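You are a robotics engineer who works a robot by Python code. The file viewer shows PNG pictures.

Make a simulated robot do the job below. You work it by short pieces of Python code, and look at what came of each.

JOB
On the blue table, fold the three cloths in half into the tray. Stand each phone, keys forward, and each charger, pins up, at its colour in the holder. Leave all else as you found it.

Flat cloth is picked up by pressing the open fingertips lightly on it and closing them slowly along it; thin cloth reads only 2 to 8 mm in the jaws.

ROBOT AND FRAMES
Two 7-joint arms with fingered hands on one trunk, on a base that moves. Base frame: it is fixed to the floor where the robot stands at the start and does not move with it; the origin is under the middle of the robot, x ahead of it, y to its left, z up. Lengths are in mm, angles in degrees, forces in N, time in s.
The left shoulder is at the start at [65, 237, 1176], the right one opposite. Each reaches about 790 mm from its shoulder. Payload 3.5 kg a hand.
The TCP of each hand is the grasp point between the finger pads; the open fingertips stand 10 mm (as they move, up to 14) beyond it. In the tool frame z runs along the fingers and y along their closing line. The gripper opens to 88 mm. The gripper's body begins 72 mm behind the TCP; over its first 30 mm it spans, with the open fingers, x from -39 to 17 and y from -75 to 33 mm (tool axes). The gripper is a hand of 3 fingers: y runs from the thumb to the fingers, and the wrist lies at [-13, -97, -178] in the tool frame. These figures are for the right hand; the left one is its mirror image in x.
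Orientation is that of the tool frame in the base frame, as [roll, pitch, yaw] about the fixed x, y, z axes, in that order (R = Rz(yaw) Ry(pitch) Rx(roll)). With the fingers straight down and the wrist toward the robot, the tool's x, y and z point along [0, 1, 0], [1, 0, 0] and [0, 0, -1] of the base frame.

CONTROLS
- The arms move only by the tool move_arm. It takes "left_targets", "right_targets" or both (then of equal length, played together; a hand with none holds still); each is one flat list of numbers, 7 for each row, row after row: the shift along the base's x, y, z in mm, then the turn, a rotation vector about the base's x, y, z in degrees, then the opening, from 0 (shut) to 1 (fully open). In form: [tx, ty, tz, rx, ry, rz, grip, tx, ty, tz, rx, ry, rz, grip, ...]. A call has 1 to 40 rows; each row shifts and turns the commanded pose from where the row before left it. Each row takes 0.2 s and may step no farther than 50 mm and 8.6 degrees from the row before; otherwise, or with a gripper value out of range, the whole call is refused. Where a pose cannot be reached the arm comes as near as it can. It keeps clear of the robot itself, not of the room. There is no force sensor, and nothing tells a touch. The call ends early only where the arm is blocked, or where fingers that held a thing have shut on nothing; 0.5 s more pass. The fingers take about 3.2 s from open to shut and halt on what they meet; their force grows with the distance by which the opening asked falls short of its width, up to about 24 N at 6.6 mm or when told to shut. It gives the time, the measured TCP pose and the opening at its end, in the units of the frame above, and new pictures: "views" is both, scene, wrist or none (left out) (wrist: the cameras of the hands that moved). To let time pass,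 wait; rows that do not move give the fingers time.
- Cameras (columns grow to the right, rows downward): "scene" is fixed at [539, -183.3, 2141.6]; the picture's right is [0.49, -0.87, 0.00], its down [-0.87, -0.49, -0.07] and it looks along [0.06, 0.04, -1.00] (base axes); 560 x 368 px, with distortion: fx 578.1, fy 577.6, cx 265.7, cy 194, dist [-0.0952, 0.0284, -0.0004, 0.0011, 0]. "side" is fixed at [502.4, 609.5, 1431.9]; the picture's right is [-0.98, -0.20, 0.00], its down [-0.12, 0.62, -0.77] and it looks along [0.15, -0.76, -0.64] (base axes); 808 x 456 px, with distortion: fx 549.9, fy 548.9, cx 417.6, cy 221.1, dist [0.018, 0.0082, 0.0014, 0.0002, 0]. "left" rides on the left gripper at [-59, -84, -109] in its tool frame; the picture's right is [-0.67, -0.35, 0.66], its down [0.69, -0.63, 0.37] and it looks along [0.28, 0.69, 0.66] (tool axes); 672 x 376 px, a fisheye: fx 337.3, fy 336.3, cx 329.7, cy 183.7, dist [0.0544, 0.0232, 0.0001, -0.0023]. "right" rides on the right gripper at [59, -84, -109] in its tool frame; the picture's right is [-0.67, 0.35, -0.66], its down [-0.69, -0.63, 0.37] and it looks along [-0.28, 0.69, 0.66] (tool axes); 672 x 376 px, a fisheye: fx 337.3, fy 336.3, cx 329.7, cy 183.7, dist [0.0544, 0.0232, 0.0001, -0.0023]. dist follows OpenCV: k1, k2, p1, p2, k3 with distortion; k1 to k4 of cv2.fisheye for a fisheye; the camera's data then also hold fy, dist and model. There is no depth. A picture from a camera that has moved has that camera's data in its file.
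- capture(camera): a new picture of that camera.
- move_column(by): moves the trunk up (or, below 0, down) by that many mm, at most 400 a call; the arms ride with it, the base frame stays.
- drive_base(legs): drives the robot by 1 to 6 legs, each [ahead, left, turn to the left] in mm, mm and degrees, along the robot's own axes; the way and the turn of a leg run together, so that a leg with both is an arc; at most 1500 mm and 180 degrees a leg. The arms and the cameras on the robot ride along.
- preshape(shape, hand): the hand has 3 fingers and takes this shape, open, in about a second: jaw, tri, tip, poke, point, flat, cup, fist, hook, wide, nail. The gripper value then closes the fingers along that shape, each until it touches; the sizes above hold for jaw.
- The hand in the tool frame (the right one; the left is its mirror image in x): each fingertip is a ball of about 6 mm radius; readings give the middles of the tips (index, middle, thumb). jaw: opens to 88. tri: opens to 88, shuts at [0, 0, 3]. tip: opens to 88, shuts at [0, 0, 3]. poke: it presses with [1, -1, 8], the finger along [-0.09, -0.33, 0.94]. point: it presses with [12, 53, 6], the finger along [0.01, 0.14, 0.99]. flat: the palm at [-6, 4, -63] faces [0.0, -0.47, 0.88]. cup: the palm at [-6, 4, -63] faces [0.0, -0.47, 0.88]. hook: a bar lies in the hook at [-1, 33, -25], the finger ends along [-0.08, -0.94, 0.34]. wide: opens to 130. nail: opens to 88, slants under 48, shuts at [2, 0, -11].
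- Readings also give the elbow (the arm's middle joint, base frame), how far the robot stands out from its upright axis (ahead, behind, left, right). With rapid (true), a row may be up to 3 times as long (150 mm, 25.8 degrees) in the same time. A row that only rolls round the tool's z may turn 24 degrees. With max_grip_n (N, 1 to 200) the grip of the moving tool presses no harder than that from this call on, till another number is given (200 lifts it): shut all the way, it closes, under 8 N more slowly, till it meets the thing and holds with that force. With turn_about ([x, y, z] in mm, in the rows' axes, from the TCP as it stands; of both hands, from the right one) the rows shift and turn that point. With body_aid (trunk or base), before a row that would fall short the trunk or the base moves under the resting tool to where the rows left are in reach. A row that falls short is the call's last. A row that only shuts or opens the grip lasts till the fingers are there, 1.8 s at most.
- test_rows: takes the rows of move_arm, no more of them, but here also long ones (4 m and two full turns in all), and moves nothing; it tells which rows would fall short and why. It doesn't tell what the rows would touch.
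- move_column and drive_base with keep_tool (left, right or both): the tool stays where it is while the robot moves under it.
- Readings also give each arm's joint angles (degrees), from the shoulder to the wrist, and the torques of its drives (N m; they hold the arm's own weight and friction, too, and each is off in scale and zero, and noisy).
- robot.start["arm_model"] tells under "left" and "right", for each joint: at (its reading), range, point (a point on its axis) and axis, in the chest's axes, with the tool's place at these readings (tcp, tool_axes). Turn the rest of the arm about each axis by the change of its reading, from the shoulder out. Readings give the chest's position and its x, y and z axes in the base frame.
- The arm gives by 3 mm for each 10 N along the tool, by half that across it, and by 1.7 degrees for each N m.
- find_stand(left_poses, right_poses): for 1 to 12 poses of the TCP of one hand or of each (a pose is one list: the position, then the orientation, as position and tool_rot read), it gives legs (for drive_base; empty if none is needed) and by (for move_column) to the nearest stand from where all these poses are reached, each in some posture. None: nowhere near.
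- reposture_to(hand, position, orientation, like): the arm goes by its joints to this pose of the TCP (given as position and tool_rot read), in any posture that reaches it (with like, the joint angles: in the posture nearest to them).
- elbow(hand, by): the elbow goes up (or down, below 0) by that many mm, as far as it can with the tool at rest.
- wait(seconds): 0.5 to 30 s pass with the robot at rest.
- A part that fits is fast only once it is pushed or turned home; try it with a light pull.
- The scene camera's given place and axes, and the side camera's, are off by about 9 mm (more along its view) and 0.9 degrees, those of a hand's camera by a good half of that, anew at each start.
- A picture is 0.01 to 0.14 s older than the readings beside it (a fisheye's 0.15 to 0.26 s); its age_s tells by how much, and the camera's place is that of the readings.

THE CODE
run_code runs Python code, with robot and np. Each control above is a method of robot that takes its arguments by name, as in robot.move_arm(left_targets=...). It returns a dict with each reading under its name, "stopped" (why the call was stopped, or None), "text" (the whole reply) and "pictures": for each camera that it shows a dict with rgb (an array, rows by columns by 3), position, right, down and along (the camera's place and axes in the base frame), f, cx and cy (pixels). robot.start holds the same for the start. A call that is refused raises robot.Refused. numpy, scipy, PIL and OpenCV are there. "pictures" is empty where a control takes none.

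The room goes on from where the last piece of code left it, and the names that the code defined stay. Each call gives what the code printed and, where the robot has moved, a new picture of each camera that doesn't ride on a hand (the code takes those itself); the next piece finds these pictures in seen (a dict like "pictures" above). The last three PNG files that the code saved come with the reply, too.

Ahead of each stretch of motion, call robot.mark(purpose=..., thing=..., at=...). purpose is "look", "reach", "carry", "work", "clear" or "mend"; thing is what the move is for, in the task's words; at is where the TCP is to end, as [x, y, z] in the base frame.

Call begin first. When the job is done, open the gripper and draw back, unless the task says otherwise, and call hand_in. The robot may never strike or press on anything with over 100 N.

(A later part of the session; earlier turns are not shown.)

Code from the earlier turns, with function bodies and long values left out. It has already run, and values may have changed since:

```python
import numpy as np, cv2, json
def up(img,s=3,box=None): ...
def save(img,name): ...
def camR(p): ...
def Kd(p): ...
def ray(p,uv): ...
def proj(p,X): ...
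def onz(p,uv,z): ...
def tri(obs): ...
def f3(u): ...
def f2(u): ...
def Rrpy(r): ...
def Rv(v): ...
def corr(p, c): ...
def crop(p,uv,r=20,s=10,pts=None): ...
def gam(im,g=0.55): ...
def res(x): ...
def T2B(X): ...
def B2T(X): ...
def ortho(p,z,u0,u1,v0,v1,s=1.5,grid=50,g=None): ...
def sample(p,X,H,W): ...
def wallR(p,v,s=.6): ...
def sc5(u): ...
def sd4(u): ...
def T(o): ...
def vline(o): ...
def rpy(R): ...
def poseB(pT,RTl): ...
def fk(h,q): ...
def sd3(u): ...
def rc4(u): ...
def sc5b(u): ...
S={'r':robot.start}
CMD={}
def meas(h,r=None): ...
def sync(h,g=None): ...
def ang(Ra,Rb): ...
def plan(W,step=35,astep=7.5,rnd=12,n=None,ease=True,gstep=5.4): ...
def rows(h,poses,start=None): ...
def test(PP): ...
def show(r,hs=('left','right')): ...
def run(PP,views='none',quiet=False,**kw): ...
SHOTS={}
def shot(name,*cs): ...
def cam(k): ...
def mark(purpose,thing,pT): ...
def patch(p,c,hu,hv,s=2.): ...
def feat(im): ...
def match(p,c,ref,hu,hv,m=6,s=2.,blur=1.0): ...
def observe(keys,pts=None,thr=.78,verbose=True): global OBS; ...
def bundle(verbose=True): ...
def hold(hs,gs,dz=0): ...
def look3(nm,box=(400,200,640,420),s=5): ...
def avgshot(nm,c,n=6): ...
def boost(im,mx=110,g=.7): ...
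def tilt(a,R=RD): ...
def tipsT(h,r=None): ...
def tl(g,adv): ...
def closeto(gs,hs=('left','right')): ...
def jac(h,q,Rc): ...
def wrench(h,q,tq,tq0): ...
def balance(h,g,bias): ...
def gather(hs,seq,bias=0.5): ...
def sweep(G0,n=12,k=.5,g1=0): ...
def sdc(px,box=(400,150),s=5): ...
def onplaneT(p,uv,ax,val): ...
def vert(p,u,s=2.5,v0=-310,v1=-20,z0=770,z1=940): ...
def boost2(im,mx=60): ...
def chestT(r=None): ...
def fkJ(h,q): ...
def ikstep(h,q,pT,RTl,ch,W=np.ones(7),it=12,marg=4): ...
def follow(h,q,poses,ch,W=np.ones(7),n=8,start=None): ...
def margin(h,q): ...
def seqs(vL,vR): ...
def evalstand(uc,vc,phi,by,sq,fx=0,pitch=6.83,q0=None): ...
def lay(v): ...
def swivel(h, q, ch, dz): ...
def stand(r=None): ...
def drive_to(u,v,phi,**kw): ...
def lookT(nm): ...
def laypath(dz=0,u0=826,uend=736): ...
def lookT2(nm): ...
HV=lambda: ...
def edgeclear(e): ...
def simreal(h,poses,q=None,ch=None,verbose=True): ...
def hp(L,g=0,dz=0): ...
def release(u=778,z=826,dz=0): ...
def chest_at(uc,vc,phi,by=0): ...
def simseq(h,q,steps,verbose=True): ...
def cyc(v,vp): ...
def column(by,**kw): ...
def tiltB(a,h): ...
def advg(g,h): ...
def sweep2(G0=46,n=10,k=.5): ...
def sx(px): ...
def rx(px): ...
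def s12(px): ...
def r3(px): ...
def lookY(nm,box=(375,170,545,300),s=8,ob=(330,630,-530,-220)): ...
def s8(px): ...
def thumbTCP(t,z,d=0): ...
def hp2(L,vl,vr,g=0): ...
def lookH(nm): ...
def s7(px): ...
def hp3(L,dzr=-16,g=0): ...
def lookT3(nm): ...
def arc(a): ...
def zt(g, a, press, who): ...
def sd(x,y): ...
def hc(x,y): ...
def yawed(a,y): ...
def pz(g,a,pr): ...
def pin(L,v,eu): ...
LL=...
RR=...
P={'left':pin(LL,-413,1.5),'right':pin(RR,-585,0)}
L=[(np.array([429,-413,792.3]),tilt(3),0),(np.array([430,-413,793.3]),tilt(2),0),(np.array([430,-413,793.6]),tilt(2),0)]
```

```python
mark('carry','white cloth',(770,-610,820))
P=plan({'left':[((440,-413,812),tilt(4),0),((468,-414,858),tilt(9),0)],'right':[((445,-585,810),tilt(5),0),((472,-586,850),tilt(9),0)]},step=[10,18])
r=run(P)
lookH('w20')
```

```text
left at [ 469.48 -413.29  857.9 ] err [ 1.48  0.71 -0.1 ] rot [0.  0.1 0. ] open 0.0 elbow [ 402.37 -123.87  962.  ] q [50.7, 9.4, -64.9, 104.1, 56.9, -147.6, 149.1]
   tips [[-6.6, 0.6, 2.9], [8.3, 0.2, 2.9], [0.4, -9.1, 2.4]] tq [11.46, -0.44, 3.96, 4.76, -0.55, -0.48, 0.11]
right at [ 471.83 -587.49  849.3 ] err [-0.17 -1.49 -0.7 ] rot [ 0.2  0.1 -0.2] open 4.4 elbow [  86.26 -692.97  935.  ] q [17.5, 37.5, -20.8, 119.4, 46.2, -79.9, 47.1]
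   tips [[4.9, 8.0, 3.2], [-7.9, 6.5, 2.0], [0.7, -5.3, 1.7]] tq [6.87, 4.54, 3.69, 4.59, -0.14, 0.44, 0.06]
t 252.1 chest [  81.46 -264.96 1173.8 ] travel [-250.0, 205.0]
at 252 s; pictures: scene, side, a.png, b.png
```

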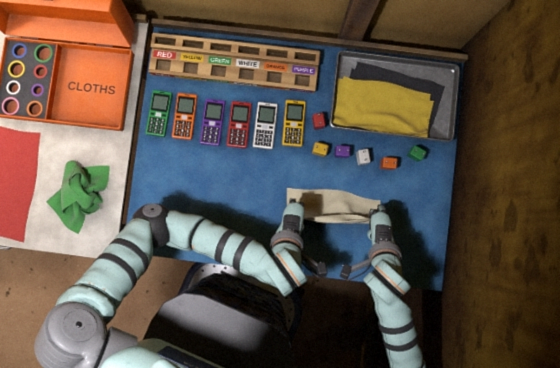

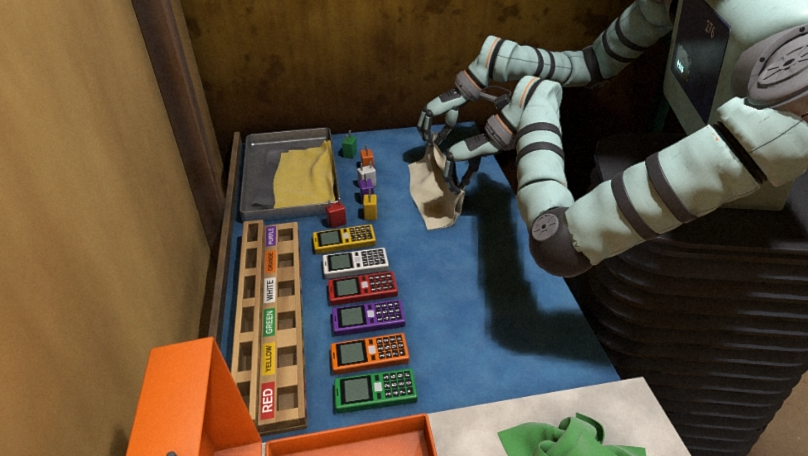

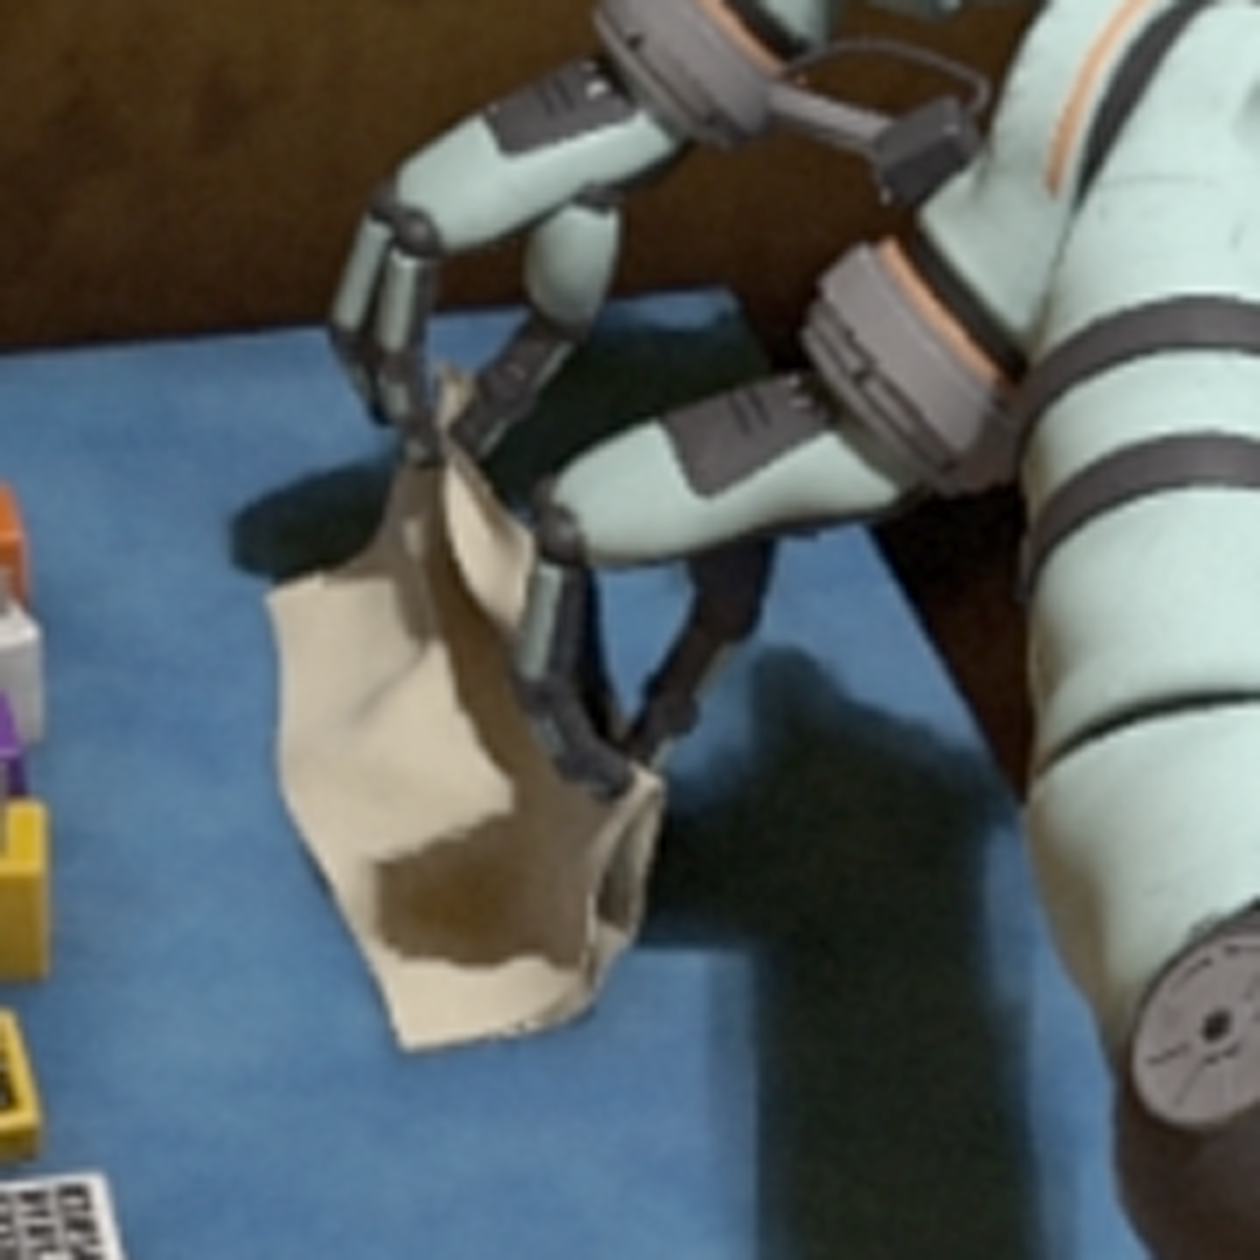

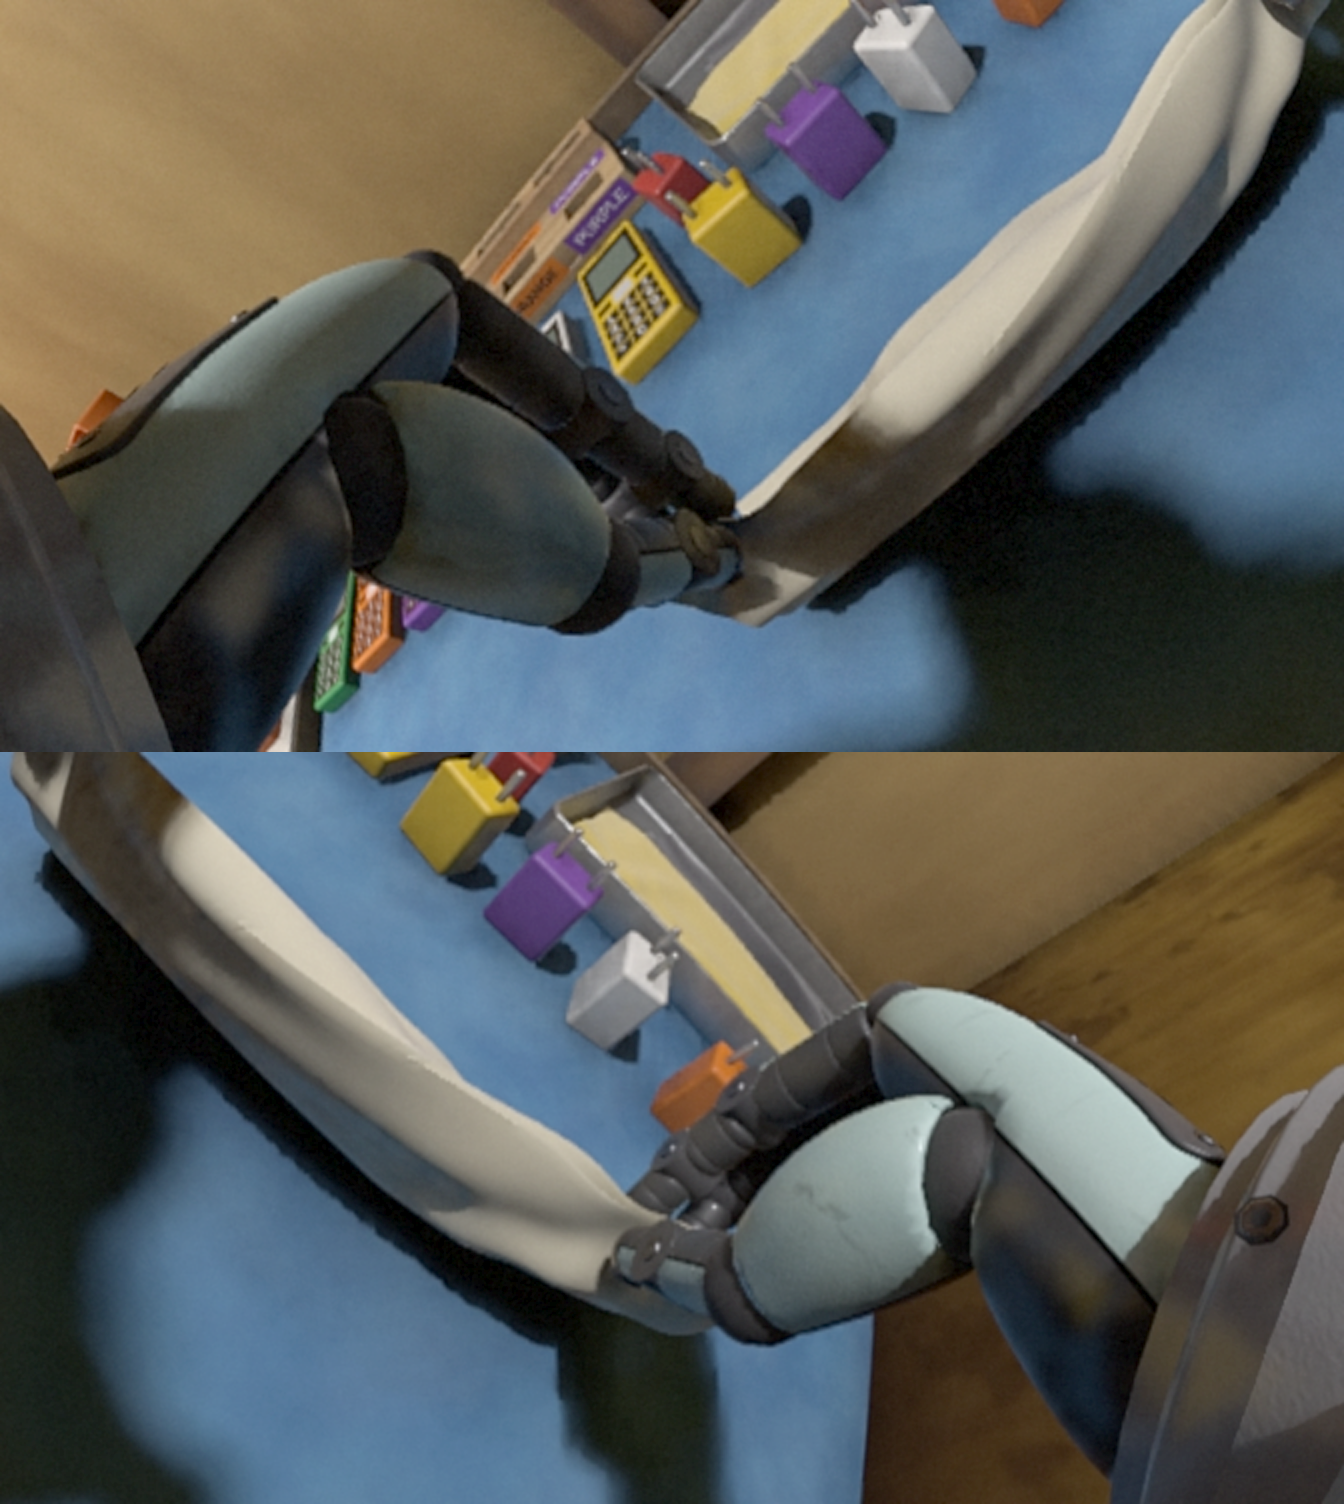

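```python
VL,VR=-525,-697
L=[(505,950,17,111),(590,980,23,100),(740,980,32,55)]
P=plan(hp3(L,dzr=-12),step=[20,28,30])
test(P)
```

```text
TEST 15 rows: ['every row is in reach']
at 252 s; pictures: scene, side
```

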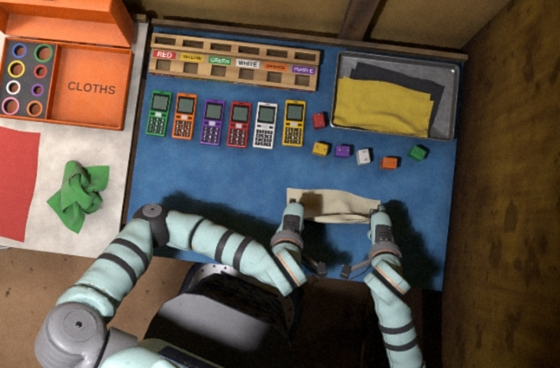

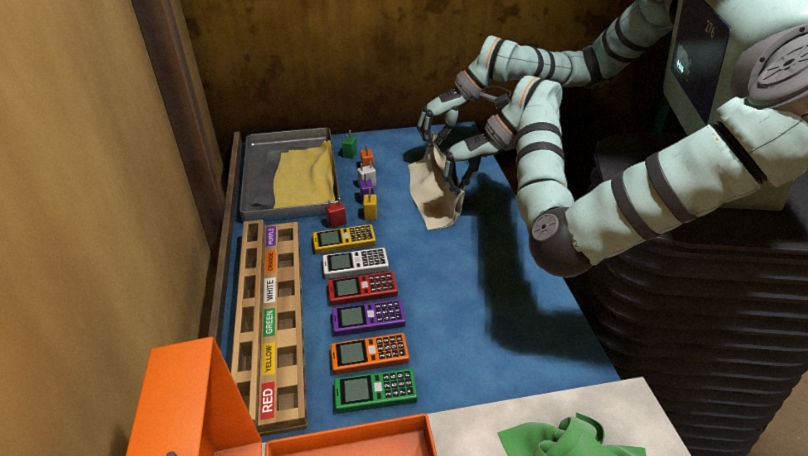

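```python
L=[(505,950,17,111),(590,980,23,108),(740,980,32,58)]
P=plan(hp3(L,dzr=-12),step=[20,28,30])
o=simreal('right',P['right'],verbose=False)
el=np.array([x[2][3] for x in o]);print(el.round().T)
if el[:,1].min()>-718:
    r=run(P)
    lookH('w21');save(gam(up(SHOTS['w21_side']['rgb'],6,(230,30,440,230)),.8),'a.png')
```

```text
[[  90.   96.  103.  111.  120.  132.  151.  170.  188.  204.  219.  236.  254.  271.  279.]
 [-693. -695. -697. -699. -701. -701. -697. -693. -688. -685. -681. -677. -672. -666. -663.]
 [ 935.  938.  941.  944.  948.  952.  956.  961.  967.  974.  983.  994. 1008. 1023. 1031.]]
left at [ 742.11 -466.63  978.4 ] err [ 2.11  0.37 -1.6 ] rot [-0.1 -0.1 -0.2] open 0.0 elbow [ 474.29 -179.97 1116.  ] q [84.4, 13.1, -72.3, 58.1, 35.2, -91.0, 118.5]
   tips [[-6.6, 0.6, 2.9], [7.9, -1.3, 3.6], [-0.3, -10.5, 4.2]] tq [18.98, 5.82, 4.74, 2.13, -0.64, -0.16, 0.11]
right at [ 740.21 -640.14  967.1 ] err [ 0.21 -1.14 -0.9 ] rot [ 0.1 -0.  -0. ] open 4.2 elbow [ 276.38 -660.85 1024.  ] q [56.4, 28.0, -22.5, 65.0, 42.8, -40.6, 20.7]
   tips [[4.9, 8.0, 3.2], [-7.9, 6.5, 2.0], [1.3, -4.5, 0.4]] tq [14.4, 4.31, 3.55, 4.09, -0.06, 0.72, 0.1]
t 256.3 chest [  83.68 -265.35 1172.4 ] travel [-250.0, 205.0]
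at 256 s; pictures: scene, side, b.png, a.png
```

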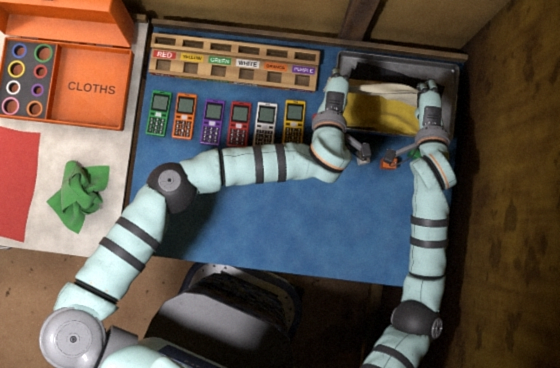

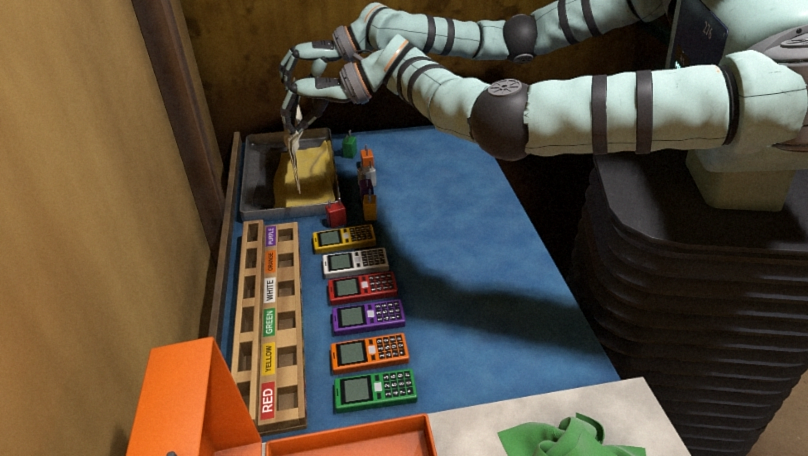

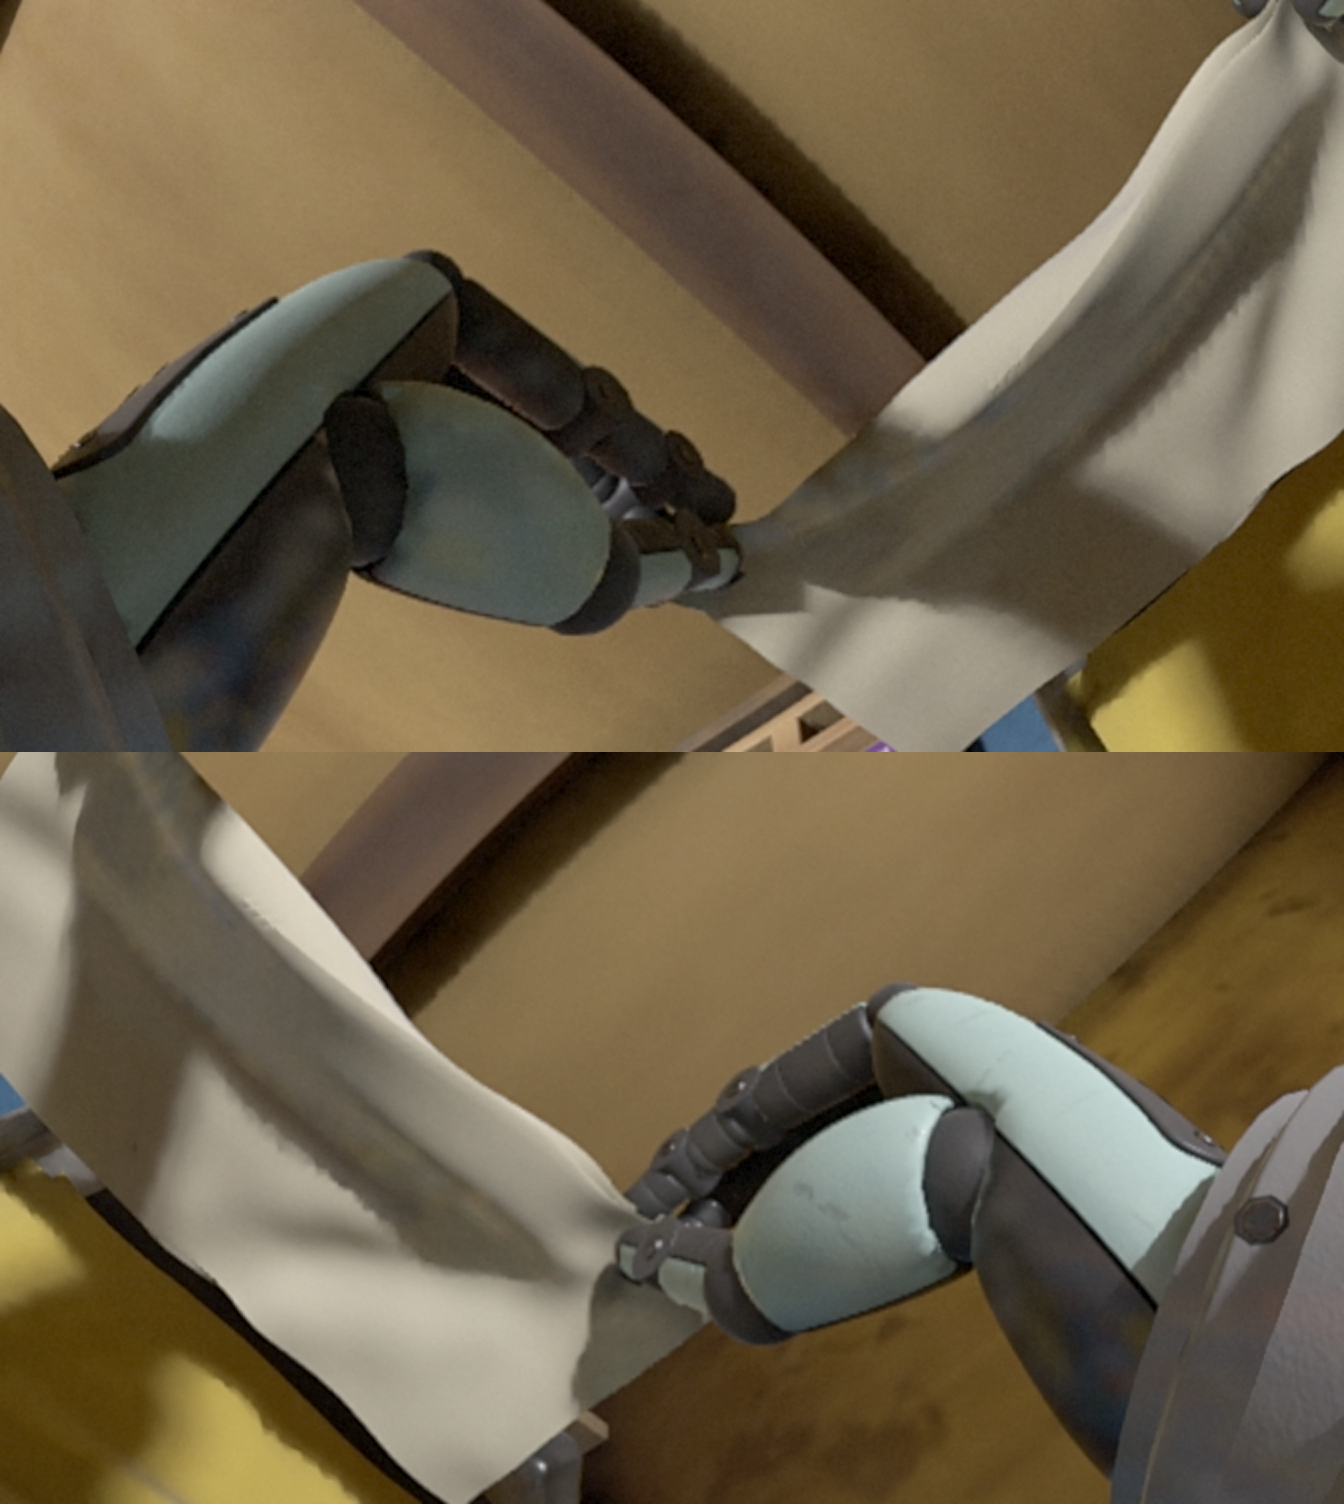

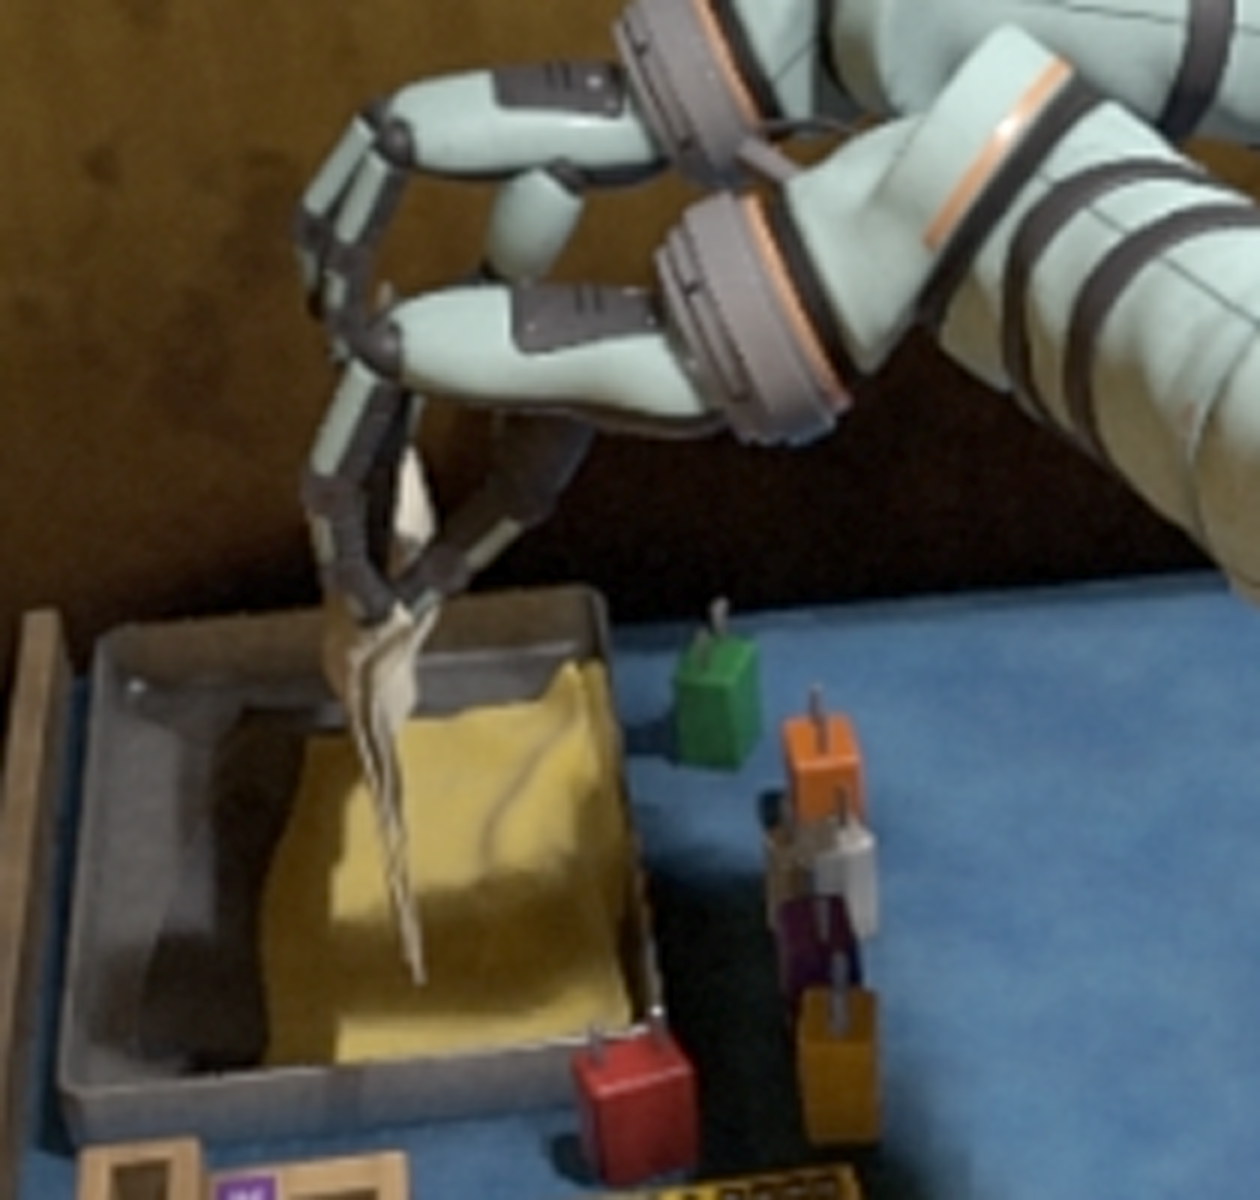

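```python
print(onplaneT(cam('w21_side'),(420.5/6-.5+230,985.5/6-.5+30),1,-443), onplaneT(cam('w21_right'),hc(462,1510),0,740))
keep={h:CMD[h] for h in CMD}
column(-128,keep_tool='both')
for h in CMD: CMD[h]=(CMD[h][0],CMD[h][1],0)
print(S['r']['left_fingertips'],S['r']['right_fingertips'])
L=[(795,952,35,10),(833,928,36,0),(828,913,34,0),(801,881,28,0),(773,849,21,0),(750,825,17,0),(738,815,15,0)]
P=plan(hp3(L,dzr=-8),step=[22,22,12,12,12,12,10])
test(P)
o=simreal('left',P['left'][::3]);o=simreal('right',P['right'][::3])
```

```text
[ 747.85 -443.    858.45] [ 740.   -541.35 1008.67]
column None [ 134.7  -280.73 1034.2 ] [(array([ 742.11, -466.63,  980.7 ]), array([ 542.37, -172.68, 1011.  ])), (array([ 739.48, -640.05,  968.4 ]), array([ 327.32, -704.92,  910.  ]))]
[[-6.6, 0.6, 2.9], [7.9, -1.3, 3.6], [-0.3, -10.5, 4.2]] [[4.9, 8.0, 3.2], [-7.9, 6.5, 2.0], [1.3, -4.5, 0.4]]
TEST 20 rows: ['every row is in reach']
   l [ 748. -472.  978.] e 0 d 495 m 45 el [ 543. -179. 1014.] edge 233 q [  99.   22.  -58.   77.   49. -116.  117.]
   l [ 791. -510.  954.] e 0 d 548 m 38 el [ 524. -223. 1032.] edge 251 q [106.  15. -68.  55.  43. -96. 112.]
   l [ 830. -525.  921.] e 0 d 585 m 24 el [ 488. -274. 1027.] edge 246 q [109.   3. -75.  26.  39. -73. 104.]
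   l [ 811. -525.  893.] e 0 d 579 m 28 el [ 497. -263. 1016.] edge 235 q [106.   5. -72.  33.  41. -79. 106.]
   l [ 788. -525.  866.] e 0 d 572 m 29 el [ 502. -253. 1002.] edge 221 q [102.   6. -68.  39.  44. -85. 107.]
   l [ 764. -525.  839.] e 0 d 566 m 30 el [ 503. -247.  987.] edge 206 q [ 99.   7. -65.  44.  46. -90. 108.]
   l [ 741. -525.  817.] e 0 d 559 m 30 el [ 503. -242.  972.] edge 191 q [ 96.   7. -62.  48.  48. -94. 109.]
   r [ 745. -645.  966.] e 0 d 469 m 58 el [ 330. -705.  910.] edge 129 q [ 70.  37. -14.  86.  53. -69.  34.]
   r [ 791. -682.  946.] e 0 d 518 m 59 el [ 345. -696.  924.] edge 143 q [ 74.  36. -15.  69.  53. -53.  20.]
   r [ 830. -697.  913.] e 0 d 559 m 47 el [ 369. -674.  945.] edge 164 q [ 80.  32. -18.  49.  57. -40.   5.]
   r [ 811. -697.  885.] e 0 d 550 m 52 el [ 358. -682.  930.] edge 149 q [ 76.  33. -19.  54.  57. -46.   9.]
   r [ 788. -697.  858.] e 0 d 540 m 57 el [ 345. -691.  917.] edge 136 q [ 73.  35. -19.  59.  58. -52.  14.]
   r [ 764. -697.  831.] e 0 d 531 m 59 el [ 333. -699.  906.] edge 125 q [ 70.  36. -20.  63.  59. -58.  18.]
   r [ 741. -697.  809.] e 0 d 521 m 60 el [ 319. -707.  895.] edge 114 q [ 66.  37. -20.  67.  61. -63.  21.]
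at 259 s; pictures: scene, side
```

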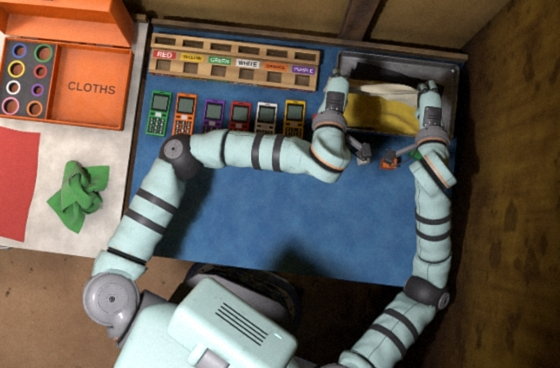

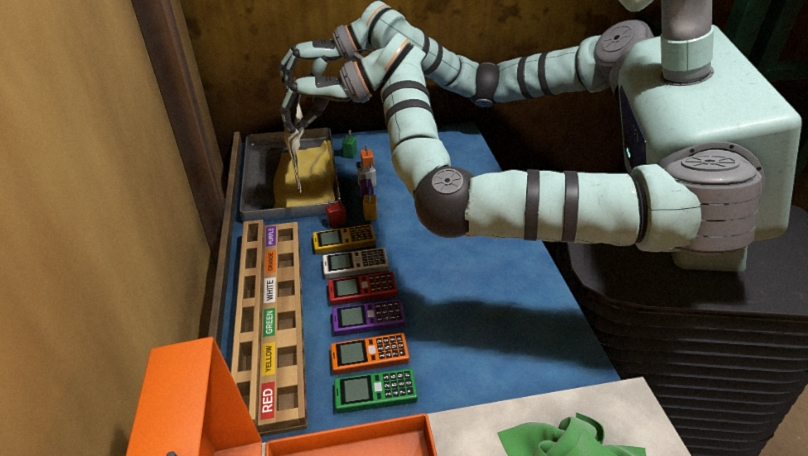

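```python
W=hp3(L,dzr=-8)
W['right'][-1]=((738,VR,812),tilt(15),0);W['right'][-2]=((750,VR,820),tilt(17),0)
P=plan(W,step=[22,22,12,12,12,12,10])
r=run(P)
lookT3('w22')
```

```text
left at [ 738.2  -525.48  813.9 ] err [ 0.2  -0.48 -1.1 ] rot [ 0.1 -0.1 -0.3] open 0.0 elbow [ 502.36 -237.24  969.  ] q [94.9, 7.0, -61.3, 50.4, 47.3, -96.1, 109.9]
   tips [[-6.6, 0.6, 2.9], [7.9, -1.3, 3.6], [-0.3, -10.5, 4.2]] tq [19.13, 5.88, 4.0, 3.43, -0.48, -0.15, 0.1]
right at [ 738.8  -696.89  810.5 ] err [ 0.8   0.11 -1.5 ] rot [-0.1 -0.1 -0.1] open 0.8 elbow [ 315.63 -704.37  892.  ] q [65.5, 36.9, -18.4, 69.2, 59.8, -65.5, 22.3]
   tips [[5.1, 7.5, 3.5], [-9.2, 6.6, 3.3], [1.3, -4.4, 2.5]] tq [13.8, 5.21, 4.12, 3.89, 0.0, 0.47, 0.06]
t 264.3 chest [ 134.77 -281.08 1034.3 ] travel [-122.0, 333.0]
at 264 s; pictures: scene, side, c.png, a.png, b.png
```

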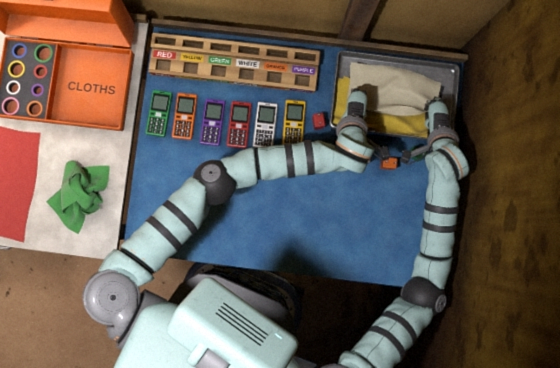

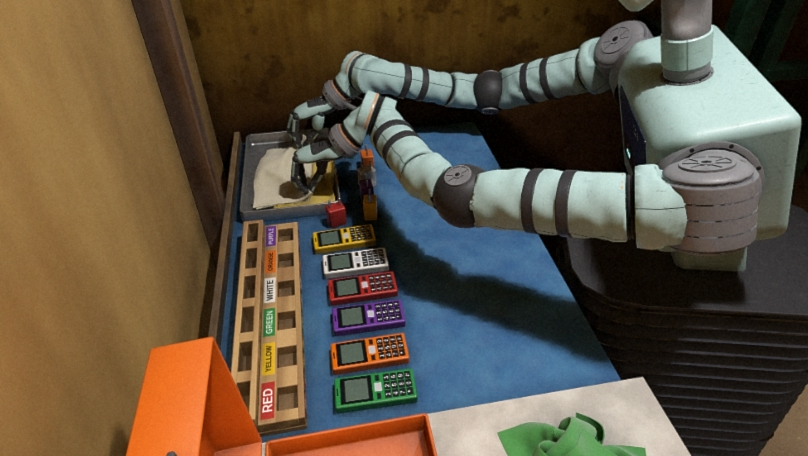

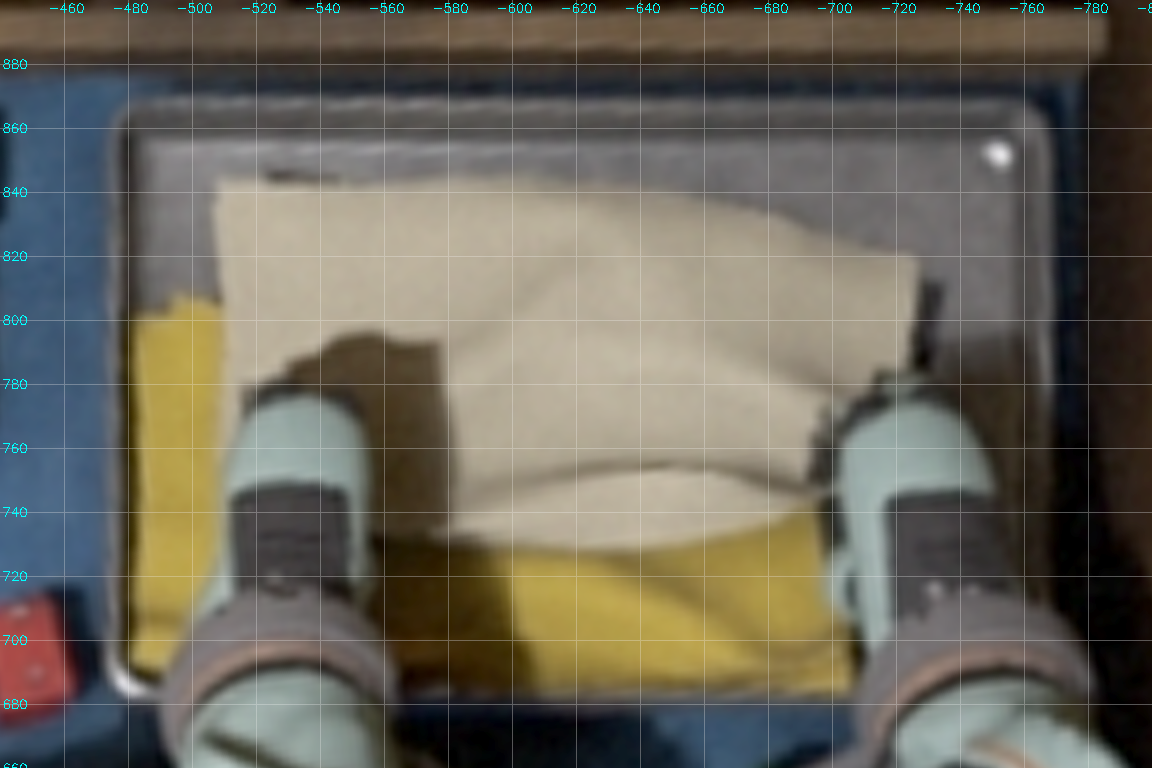

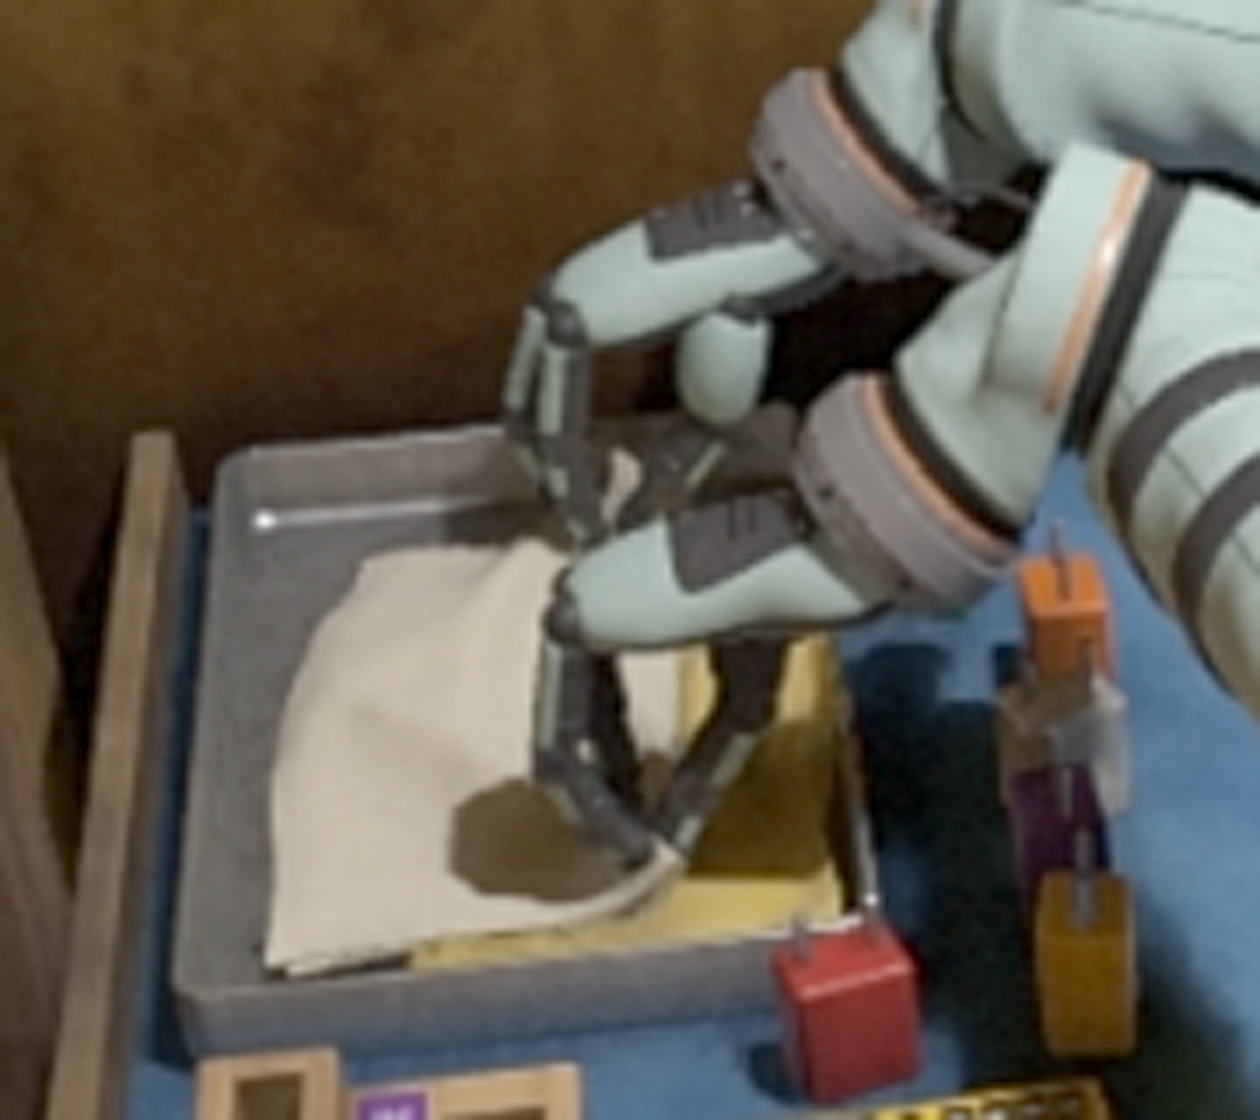

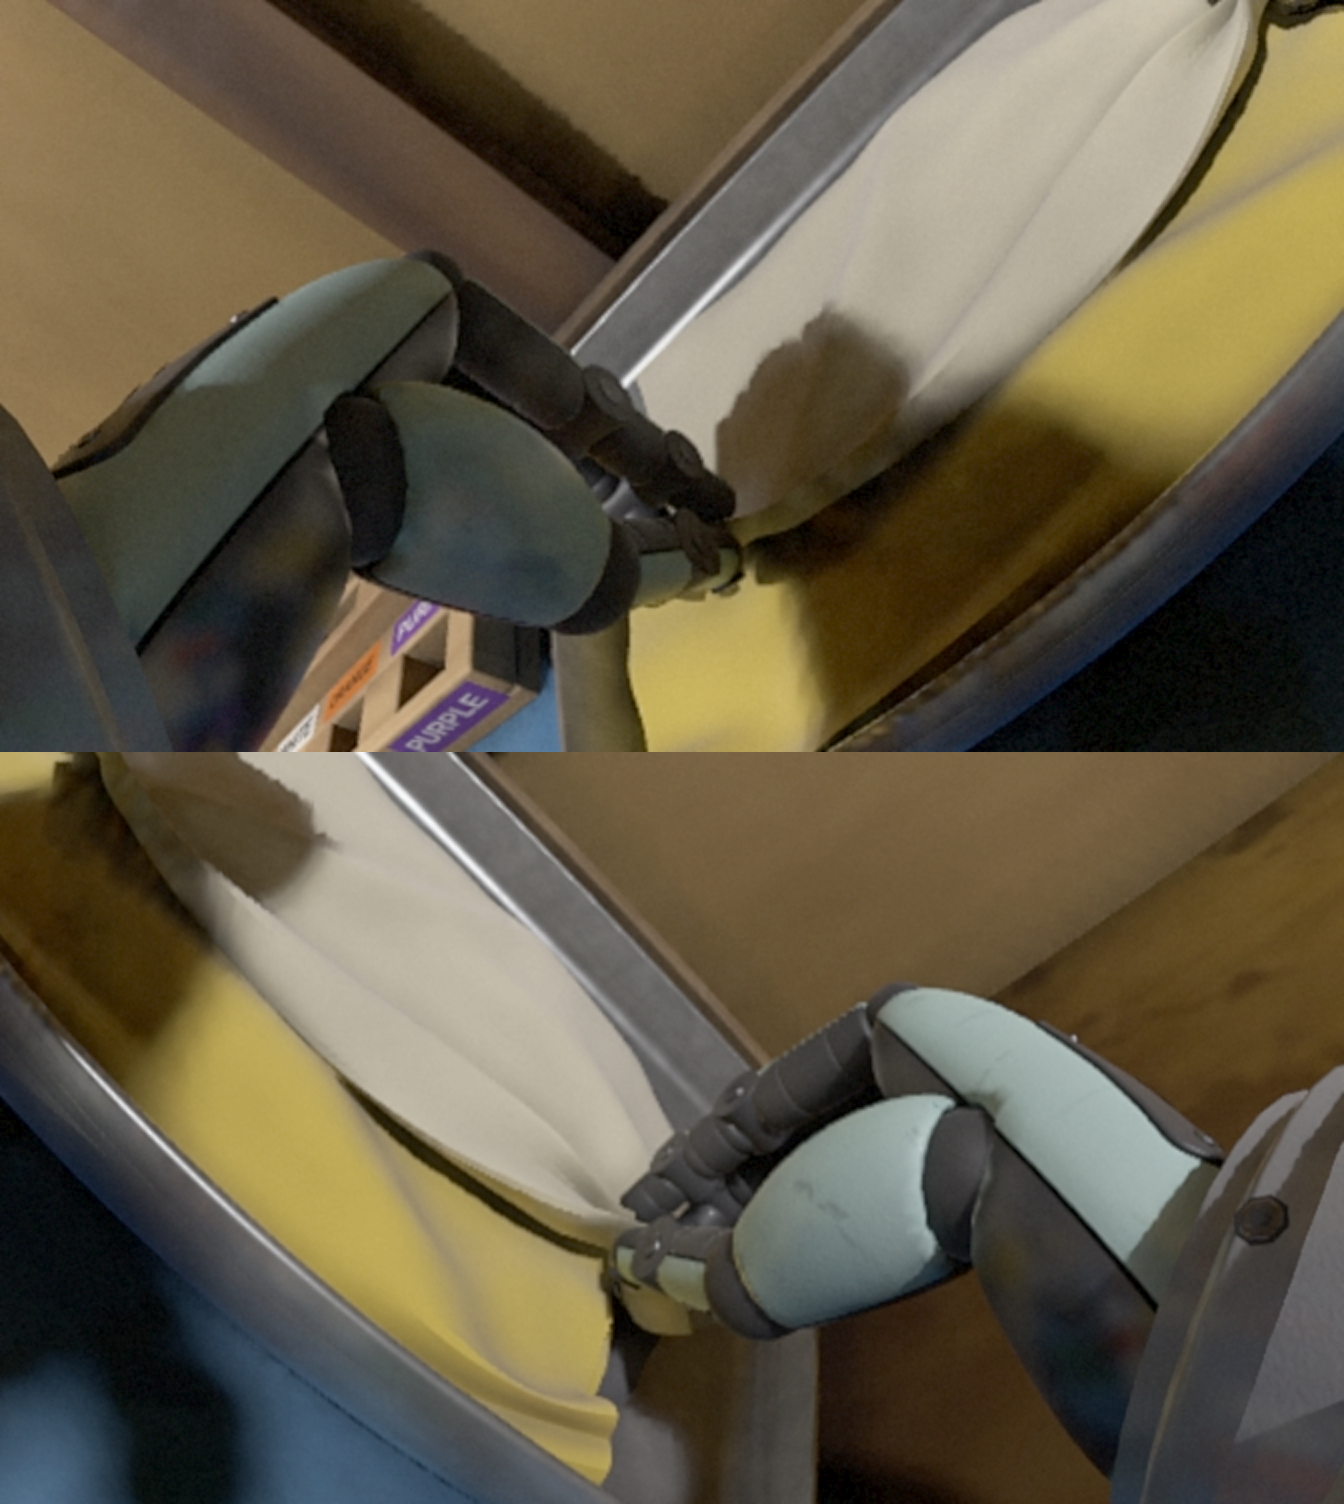

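```python
mark('clear','white cloth',(690,-611,885))
LL=[(737,815,14,6),(734,816,12,13),(729,817,10,19),(720,821,9,22),(710,827,9,24),(701,838,10,26),(694,856,12,28),(690,875,14,30),(689,884,15,30)]
P={'left':[(np.array([u,VL,z]),tilt(a),g) for u,z,a,g in LL],'right':[(np.array([u,VR+min(12,max(0,z-825)*.2),z-2]),tilt(a),g) for u,z,a,g in LL]}
test(P)
o=simreal('right',P['right'],verbose=False);el=np.array([x[2][3] for x in o]);print(el.round().T)
o=simreal('left',P['left'],verbose=False);print(np.array([x[2][3] for x in o]).round().T)
```

```text
TEST 9 rows: ['every row is in reach']
[[ 321.  323.  324.  319.  312.  304.  297.  294.  294.]
 [-705. -706. -707. -712. -719. -725. -731. -735. -736.]
 [ 895.  899.  903.  903.  901.  899.  900.  902.  903.]]
[[ 503.  502.  502.  503.  504.  505.  507.  508.  509.]
 [-242. -243. -243. -241. -238. -235. -234. -234. -234.]
 [ 969.  970.  970.  968.  965.  964.  965.  969.  972.]]
at 264 s; pictures: scene, side
```

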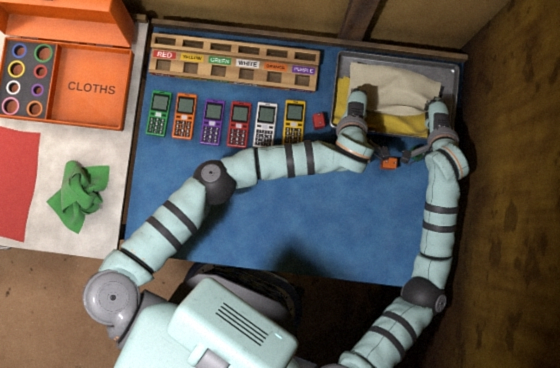

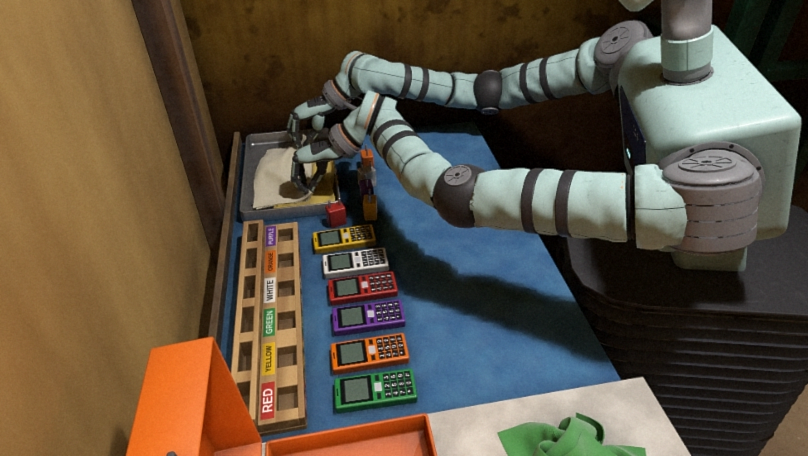

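```python
LL=[(737,815,14,6,0),(734,816,12,13,0),(729,817,10,19,0),(722,821,9,22,0),(716,829,9,24,4),(714,842,10,26,14),(714,860,12,28,30),(714,878,14,30,46),(714,886,15,30,54)]
P={'left':[(np.array([u,VL+dv,z]),tilt(a),g) for u,z,a,g,dv in LL],'right':[(np.array([u,VR+dv,z-2]),tilt(a),g) for u,z,a,g,dv in LL]}
o=simreal('right',P['right'],verbose=False);el=np.array([x[2][3] for x in o]);print(el.round().T)
if el[:,1].min()>-719:
    r=run(P)
    lookT3('w23')
```

```text
[[ 321.  323.  324.  321.  317.  317.  318.  320.  321.]
 [-705. -706. -707. -711. -715. -716. -716. -714. -713.]
 [ 895.  899.  903.  904.  904.  905.  905.  907.  907.]]
left at [ 712.9  -470.13  884.2 ] err [-1.1   0.87 -1.8 ] rot [ 0.3  0.3 -0.1] open 30.4 elbow [ 533.75 -177.75  970.  ] q [91.6, 19.0, -53.0, 77.8, 60.0, -121.4, 118.4]
   tips [[-4.8, 21.4, 3.4], [10.4, 20.9, 3.6], [0.4, -21.1, 2.1]] tq [18.95, 4.66, 5.44, 2.94, -0.38, -0.31, 0.06]
right at [ 714.57 -642.85  882.4 ] err [ 0.57  0.15 -1.6 ] rot [-0.  -0.1  0. ] open 28.4 elbow [ 319.09 -709.06  904.  ] q [67.7, 38.5, -18.6, 85.5, 62.5, -82.8, 40.2]
   tips [[5.4, 21.2, 3.2], [-9.0, 20.6, 2.7], [-1.0, -20.8, 2.3]] tq [13.4, 5.24, 4.47, 2.91, 0.0, 0.49, 0.06]
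t 266.6 chest [ 134.98 -280.84 1033.7 ] travel [-122.0, 333.0]
at 267 s; pictures: scene, side, c.png, a.png, b.png
```

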